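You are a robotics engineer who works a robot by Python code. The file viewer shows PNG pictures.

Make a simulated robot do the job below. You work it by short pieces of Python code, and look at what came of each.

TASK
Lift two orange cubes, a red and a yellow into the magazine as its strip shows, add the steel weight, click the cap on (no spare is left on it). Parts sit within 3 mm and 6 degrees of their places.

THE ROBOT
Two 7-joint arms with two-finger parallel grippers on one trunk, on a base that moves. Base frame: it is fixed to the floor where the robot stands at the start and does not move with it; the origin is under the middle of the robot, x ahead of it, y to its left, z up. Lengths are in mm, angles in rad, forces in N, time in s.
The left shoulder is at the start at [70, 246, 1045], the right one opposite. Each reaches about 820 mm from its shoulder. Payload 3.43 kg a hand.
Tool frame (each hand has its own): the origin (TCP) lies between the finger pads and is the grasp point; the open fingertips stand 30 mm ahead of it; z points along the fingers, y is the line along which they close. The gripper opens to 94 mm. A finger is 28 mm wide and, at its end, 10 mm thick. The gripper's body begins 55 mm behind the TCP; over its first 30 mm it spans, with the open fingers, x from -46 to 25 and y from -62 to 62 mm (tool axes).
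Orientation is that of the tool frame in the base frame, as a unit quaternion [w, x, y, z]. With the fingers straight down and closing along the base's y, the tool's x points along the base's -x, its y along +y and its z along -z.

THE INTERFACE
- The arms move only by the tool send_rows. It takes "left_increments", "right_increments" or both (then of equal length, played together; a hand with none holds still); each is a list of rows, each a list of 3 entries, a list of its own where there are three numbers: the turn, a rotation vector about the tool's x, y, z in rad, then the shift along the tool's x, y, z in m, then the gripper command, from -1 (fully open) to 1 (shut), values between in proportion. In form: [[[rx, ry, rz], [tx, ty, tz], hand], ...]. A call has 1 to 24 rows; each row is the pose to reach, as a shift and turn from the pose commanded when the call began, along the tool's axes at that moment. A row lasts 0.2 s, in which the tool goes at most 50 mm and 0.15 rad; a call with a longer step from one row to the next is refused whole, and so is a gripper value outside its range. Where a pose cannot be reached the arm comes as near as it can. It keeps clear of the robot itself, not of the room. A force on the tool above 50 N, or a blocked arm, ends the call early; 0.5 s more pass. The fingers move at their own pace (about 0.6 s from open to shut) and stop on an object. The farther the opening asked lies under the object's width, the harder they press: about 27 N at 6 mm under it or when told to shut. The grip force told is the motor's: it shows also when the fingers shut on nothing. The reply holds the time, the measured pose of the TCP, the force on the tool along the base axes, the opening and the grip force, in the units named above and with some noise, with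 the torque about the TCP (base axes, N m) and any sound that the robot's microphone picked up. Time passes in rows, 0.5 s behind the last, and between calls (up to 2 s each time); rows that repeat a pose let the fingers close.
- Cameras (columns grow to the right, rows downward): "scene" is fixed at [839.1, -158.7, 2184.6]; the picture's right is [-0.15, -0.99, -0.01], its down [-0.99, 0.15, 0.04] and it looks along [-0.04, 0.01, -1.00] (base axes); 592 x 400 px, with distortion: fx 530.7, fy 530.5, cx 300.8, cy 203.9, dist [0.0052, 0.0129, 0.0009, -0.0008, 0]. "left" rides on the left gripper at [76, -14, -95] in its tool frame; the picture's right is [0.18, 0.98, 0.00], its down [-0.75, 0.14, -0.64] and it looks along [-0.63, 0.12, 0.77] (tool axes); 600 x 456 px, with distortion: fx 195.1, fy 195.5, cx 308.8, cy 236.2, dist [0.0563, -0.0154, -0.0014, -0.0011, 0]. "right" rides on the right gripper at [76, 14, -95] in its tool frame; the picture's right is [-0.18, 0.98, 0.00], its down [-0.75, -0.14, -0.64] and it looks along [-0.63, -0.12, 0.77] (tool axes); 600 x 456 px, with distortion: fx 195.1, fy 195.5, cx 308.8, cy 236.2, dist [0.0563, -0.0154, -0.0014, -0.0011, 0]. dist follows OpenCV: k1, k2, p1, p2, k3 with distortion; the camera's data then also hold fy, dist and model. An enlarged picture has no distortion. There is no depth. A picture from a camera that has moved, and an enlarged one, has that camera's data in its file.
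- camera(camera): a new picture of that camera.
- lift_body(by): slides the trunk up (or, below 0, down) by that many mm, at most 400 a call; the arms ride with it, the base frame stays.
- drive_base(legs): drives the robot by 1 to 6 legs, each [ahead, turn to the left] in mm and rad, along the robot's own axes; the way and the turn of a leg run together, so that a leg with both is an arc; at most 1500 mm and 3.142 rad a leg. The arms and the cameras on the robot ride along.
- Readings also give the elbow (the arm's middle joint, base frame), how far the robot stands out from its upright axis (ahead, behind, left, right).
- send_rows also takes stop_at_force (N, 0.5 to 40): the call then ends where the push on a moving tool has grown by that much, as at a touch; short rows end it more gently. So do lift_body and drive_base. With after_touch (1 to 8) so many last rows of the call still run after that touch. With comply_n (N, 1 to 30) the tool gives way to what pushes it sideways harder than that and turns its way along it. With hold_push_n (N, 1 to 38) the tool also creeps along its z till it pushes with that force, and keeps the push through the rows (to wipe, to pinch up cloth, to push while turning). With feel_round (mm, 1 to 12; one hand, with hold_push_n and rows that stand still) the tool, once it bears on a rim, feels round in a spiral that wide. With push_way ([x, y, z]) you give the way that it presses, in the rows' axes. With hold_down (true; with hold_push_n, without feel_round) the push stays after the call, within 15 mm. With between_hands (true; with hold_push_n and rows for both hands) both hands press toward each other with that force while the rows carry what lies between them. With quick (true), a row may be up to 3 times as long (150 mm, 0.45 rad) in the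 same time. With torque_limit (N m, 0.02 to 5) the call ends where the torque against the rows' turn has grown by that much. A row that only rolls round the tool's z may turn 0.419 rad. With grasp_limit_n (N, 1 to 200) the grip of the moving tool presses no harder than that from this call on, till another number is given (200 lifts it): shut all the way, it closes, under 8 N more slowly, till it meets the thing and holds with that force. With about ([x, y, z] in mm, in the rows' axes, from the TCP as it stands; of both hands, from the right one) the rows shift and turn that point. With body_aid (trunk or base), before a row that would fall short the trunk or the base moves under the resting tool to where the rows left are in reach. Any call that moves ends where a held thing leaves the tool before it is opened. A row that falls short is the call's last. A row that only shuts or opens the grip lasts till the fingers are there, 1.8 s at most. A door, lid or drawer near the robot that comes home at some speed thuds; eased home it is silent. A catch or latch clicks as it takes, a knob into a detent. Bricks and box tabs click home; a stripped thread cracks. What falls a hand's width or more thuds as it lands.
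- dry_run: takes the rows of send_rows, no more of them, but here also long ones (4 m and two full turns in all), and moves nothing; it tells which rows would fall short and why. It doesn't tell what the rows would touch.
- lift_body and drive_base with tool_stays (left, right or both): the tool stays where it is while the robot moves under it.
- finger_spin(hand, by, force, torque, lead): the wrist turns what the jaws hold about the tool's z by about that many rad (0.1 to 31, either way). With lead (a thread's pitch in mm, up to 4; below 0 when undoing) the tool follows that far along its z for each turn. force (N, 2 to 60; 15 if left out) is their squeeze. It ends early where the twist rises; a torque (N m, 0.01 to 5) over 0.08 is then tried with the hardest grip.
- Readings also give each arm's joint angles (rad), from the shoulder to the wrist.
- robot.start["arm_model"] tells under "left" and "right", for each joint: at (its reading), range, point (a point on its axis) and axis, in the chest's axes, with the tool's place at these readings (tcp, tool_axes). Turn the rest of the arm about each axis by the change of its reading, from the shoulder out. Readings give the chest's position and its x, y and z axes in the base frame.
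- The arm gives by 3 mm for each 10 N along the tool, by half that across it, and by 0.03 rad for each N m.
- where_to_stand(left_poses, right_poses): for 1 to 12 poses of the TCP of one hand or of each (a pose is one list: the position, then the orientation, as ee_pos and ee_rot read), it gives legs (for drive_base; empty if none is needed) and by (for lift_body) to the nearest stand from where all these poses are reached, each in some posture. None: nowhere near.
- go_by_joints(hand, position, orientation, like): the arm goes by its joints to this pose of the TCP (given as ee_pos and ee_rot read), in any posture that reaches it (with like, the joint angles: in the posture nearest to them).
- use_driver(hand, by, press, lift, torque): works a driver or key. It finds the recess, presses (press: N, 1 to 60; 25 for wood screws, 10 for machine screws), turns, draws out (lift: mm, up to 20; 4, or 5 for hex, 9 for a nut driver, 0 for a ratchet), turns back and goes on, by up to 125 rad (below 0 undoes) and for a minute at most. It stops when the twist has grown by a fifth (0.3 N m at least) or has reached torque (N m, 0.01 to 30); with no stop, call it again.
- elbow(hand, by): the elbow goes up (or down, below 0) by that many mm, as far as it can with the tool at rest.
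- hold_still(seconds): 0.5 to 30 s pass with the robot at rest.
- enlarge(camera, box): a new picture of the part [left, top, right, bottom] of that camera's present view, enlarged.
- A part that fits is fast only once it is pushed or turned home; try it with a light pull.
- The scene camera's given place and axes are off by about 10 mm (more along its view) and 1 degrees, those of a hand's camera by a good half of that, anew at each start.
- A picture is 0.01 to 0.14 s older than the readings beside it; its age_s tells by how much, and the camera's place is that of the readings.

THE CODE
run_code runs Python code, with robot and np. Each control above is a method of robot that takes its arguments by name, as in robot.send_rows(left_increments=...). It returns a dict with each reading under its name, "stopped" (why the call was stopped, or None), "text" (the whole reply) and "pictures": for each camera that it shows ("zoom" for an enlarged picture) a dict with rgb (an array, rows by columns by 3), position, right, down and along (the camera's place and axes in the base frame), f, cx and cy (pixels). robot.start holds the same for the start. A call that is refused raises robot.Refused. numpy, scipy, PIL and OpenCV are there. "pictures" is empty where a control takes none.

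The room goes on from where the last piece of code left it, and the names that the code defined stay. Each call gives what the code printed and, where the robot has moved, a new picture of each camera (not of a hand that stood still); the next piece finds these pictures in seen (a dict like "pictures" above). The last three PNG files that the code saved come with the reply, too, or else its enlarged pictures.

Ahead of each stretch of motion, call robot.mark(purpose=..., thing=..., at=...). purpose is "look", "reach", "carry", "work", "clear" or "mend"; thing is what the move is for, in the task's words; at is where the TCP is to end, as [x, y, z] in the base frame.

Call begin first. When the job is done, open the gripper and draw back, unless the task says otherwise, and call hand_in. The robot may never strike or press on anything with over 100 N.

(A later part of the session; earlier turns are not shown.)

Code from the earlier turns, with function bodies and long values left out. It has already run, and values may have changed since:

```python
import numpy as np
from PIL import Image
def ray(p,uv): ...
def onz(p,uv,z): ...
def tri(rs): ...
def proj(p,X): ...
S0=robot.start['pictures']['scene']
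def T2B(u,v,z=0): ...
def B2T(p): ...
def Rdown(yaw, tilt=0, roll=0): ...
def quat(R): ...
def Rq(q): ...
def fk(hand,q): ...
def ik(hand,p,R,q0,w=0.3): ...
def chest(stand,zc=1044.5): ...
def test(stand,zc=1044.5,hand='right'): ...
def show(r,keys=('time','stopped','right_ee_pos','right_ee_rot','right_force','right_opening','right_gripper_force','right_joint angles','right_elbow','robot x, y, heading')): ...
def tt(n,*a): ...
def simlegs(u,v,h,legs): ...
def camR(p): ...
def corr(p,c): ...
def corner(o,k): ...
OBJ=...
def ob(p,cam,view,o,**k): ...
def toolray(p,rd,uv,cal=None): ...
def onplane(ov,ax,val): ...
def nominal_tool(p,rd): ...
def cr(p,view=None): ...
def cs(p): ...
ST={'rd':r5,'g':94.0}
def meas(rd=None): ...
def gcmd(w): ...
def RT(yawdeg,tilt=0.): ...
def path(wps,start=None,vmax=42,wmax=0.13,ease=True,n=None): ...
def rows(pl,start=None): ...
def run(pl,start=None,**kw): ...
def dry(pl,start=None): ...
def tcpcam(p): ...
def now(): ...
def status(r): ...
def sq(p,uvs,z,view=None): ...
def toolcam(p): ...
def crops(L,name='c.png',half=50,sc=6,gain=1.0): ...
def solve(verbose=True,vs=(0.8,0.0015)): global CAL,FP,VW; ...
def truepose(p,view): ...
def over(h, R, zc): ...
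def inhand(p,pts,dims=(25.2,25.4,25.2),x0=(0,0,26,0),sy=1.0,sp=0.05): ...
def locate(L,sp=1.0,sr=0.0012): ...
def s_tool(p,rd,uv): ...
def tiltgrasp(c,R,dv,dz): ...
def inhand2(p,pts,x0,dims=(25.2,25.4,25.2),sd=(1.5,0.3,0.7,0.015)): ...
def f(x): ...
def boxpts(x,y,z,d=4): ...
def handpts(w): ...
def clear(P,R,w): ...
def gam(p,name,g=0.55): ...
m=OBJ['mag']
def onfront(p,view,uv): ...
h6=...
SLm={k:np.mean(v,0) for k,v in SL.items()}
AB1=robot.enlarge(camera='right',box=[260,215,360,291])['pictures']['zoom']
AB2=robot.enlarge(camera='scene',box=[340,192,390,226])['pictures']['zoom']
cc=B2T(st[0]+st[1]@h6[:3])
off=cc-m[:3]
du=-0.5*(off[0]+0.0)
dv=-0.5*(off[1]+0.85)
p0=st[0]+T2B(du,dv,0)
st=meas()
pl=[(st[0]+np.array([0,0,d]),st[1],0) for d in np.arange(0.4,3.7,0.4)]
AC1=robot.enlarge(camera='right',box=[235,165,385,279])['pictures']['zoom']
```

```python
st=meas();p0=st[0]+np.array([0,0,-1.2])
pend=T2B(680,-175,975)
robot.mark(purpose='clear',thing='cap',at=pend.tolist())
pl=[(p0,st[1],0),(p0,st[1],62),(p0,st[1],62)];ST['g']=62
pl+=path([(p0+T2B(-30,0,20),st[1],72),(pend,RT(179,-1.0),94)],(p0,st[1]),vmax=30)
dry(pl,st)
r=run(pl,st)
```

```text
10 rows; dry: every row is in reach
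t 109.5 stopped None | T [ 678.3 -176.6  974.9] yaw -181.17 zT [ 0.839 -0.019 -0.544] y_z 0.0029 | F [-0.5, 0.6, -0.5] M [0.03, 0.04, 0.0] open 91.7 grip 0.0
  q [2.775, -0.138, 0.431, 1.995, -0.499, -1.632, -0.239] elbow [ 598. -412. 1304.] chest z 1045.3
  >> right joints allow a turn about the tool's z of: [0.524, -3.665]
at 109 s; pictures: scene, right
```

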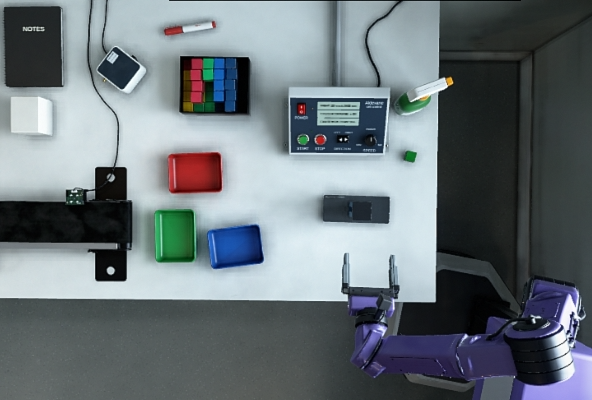

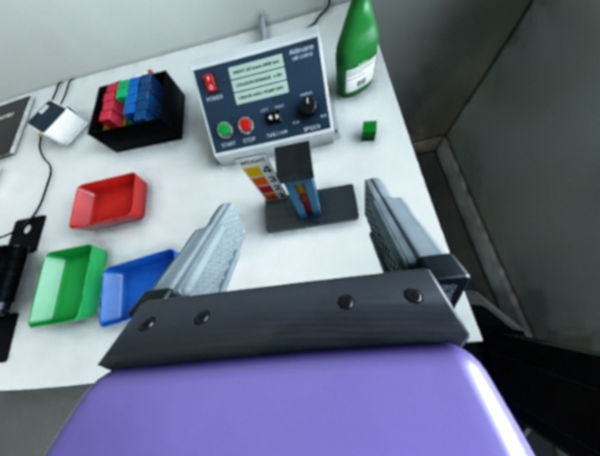

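```python
AD1=robot.enlarge(camera='right',box=[235,85,365,235])['pictures']['zoom']
AD2=robot.enlarge(camera='scene',box=[335,190,395,230])['pictures']['zoom']
Snow=robot.camera(camera='scene')['pictures']['scene']
print(B2T(tcpcam(AD1)[0]))
for zt in [890,892,894]:
    print(zt,{k:proj(cr(AD1),corner([m[0],m[1],zt,m[3],44.6],k))[0].round().tolist() for k in ['BL','BR','FR','FL']})
print({k:proj(cr(AD1),x)[0].round().tolist() for k,x in SLm.items()})
print({k:proj(cs(AD2),corner([m[0],m[1],890.5,m[3],44.6],k))[0].round().tolist() for k in ['BL','BR','FR','FL']})
im=Image.new('RGB',(1184,800));im.paste(Image.fromarray(S0['rgb']),(0,0));im.paste(Image.fromarray(Snow['rgb']),(592,0))
d=np.abs(S0['rgb'].astype(int)-Snow['rgb'].astype(int));im.paste(Image.fromarray(np.clip(d*3,0,255).astype(np.uint8)),(0,400));im.paste(Image.fromarray(AD2['rgb']),(592,400));im.save('cmp.png')
gam(AD1,'ad1.png',0.7)
```

```text
[ 680.045 -174.646  975.346]
890 {'BL': [225.0, 189.0], 'BR': [331.0, 168.0], 'FR': [343.0, 261.0], 'FL': [231.0, 282.0]}
892 {'BL': [223.0, 186.0], 'BR': [330.0, 164.0], 'FR': [343.0, 258.0], 'FL': [229.0, 279.0]}
894 {'BL': [222.0, 182.0], 'BR': [329.0, 160.0], 'FR': [342.0, 255.0], 'FL': [228.0, 276.0]}
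{'TL': [281.0, 298.0], 'TR': [314.0, 292.0]}
{'BL': [175.0, 114.0], 'BR': [360.0, 120.0], 'FR': [353.0, 303.0], 'FL': [169.0, 298.0]}
at 109 s; pictures: cmp.png, ad1.png
```

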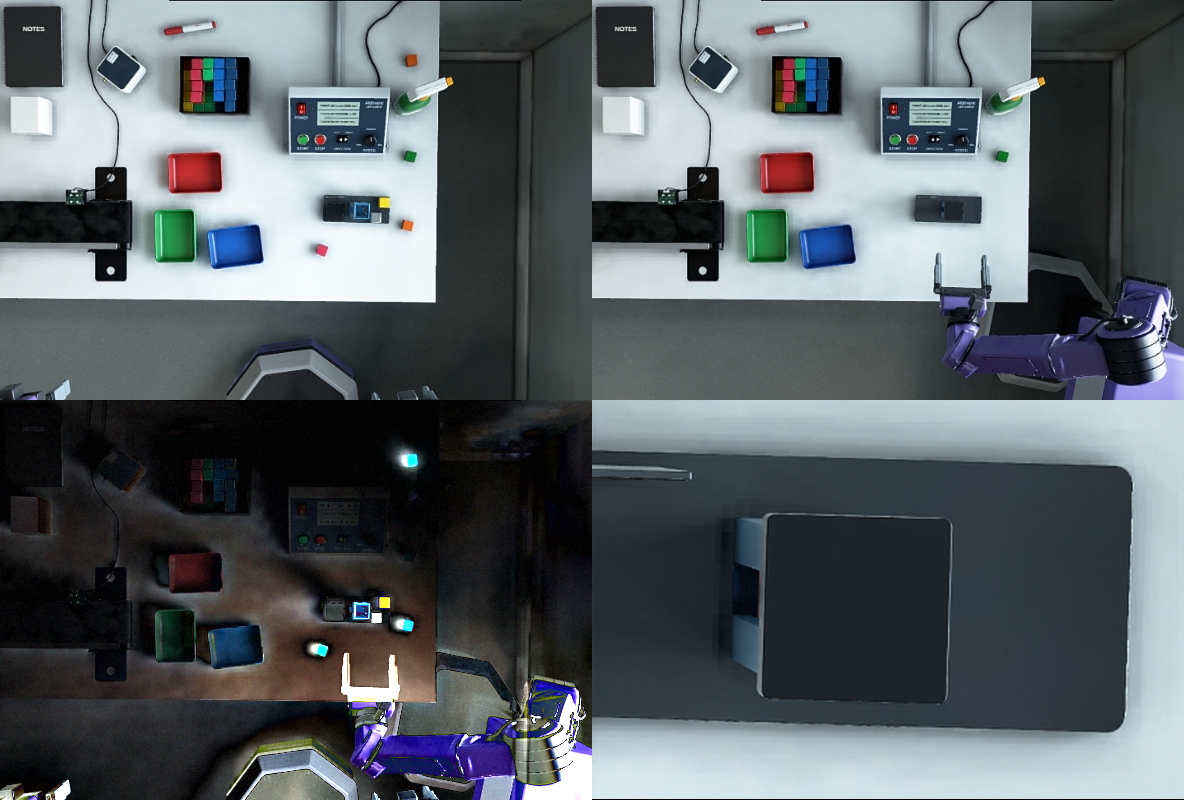

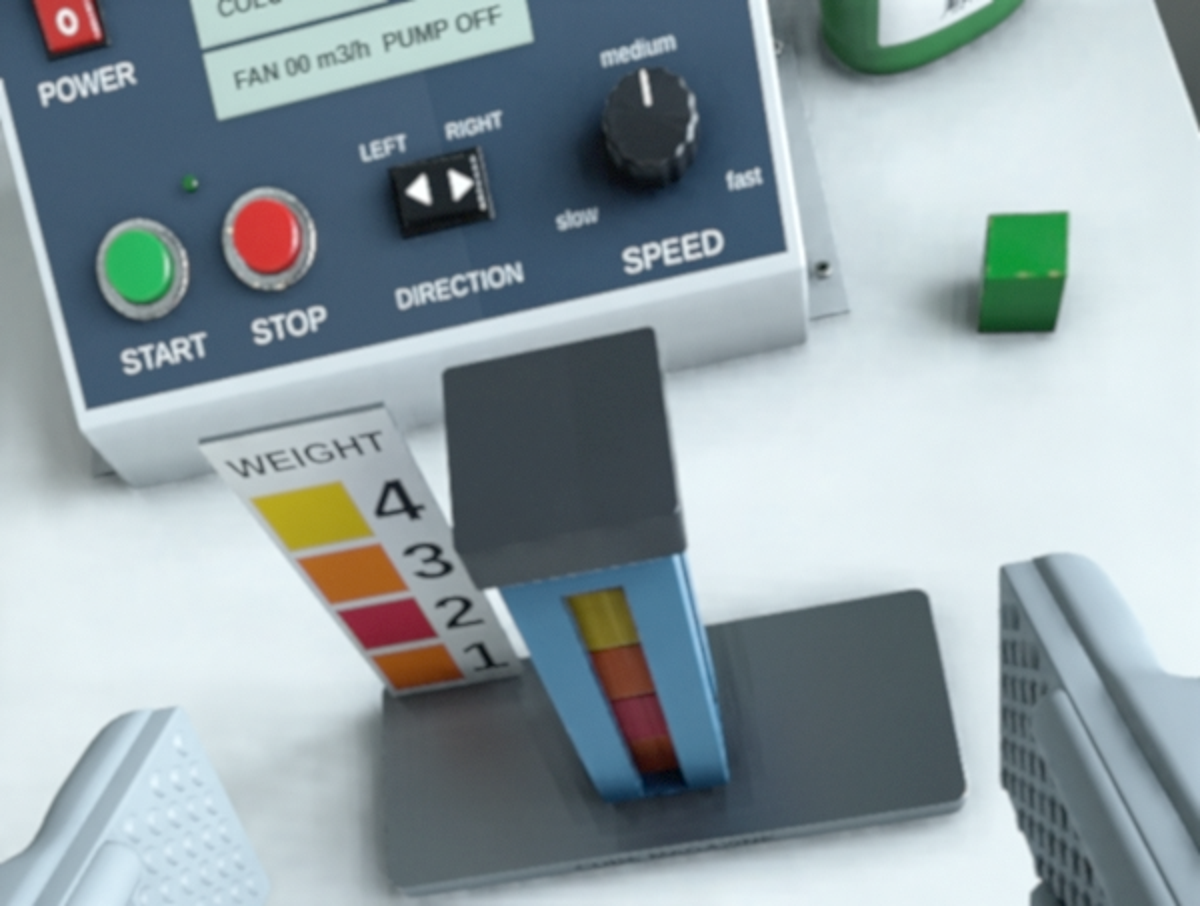

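```python
AE1=robot.enlarge(camera='right',box=[250,135,350,225])['pictures']['zoom']
gam(AE1,'ae1.png',0.6)
for n in ['magb']: print(n,{k:proj(cr(AE1),corner(OBJ[n],k))[0].round().tolist() for k in ['FR','FL']})
print({k:proj(cr(AE1),x)[0].round().tolist() for k,x in SLm.items()})
for zt in [890,893,877,880]:
    print(zt,{k:proj(cr(AE1),corner([m[0],m[1],zt,m[3],44.6],k))[0].round().tolist() for k in ['BL','BR','FR','FL']})
```

```text
magb {'FR': [409.0, 404.0], 'FL': [307.0, 420.0]}
{'TL': [269.0, 249.0], 'TR': [324.0, 239.0]}
890 {'BL': [177.0, 70.0], 'BR': [351.0, 35.0], 'FR': [372.0, 188.0], 'FL': [187.0, 222.0]}
893 {'BL': [173.0, 61.0], 'BR': [349.0, 26.0], 'FR': [370.0, 181.0], 'FL': [183.0, 215.0]}
877 {'BL': [192.0, 105.0], 'BR': [359.0, 72.0], 'FR': [378.0, 220.0], 'FL': [203.0, 251.0]}
880 {'BL': [189.0, 97.0], 'BR': [357.0, 63.0], 'FR': [377.0, 213.0], 'FL': [199.0, 245.0]}
at 109 s; pictures: ae1.png
```

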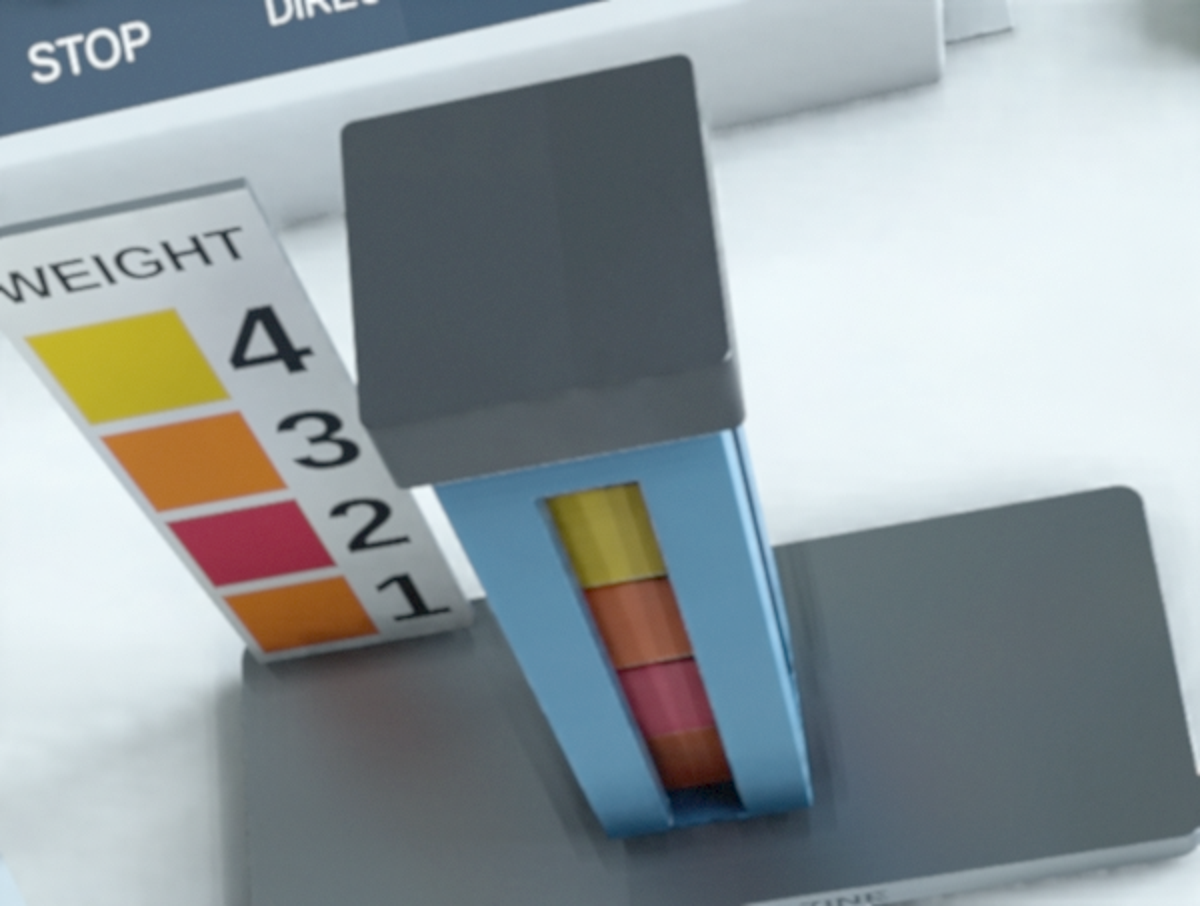

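Request:
hand_in()

```text
Handed in.
```

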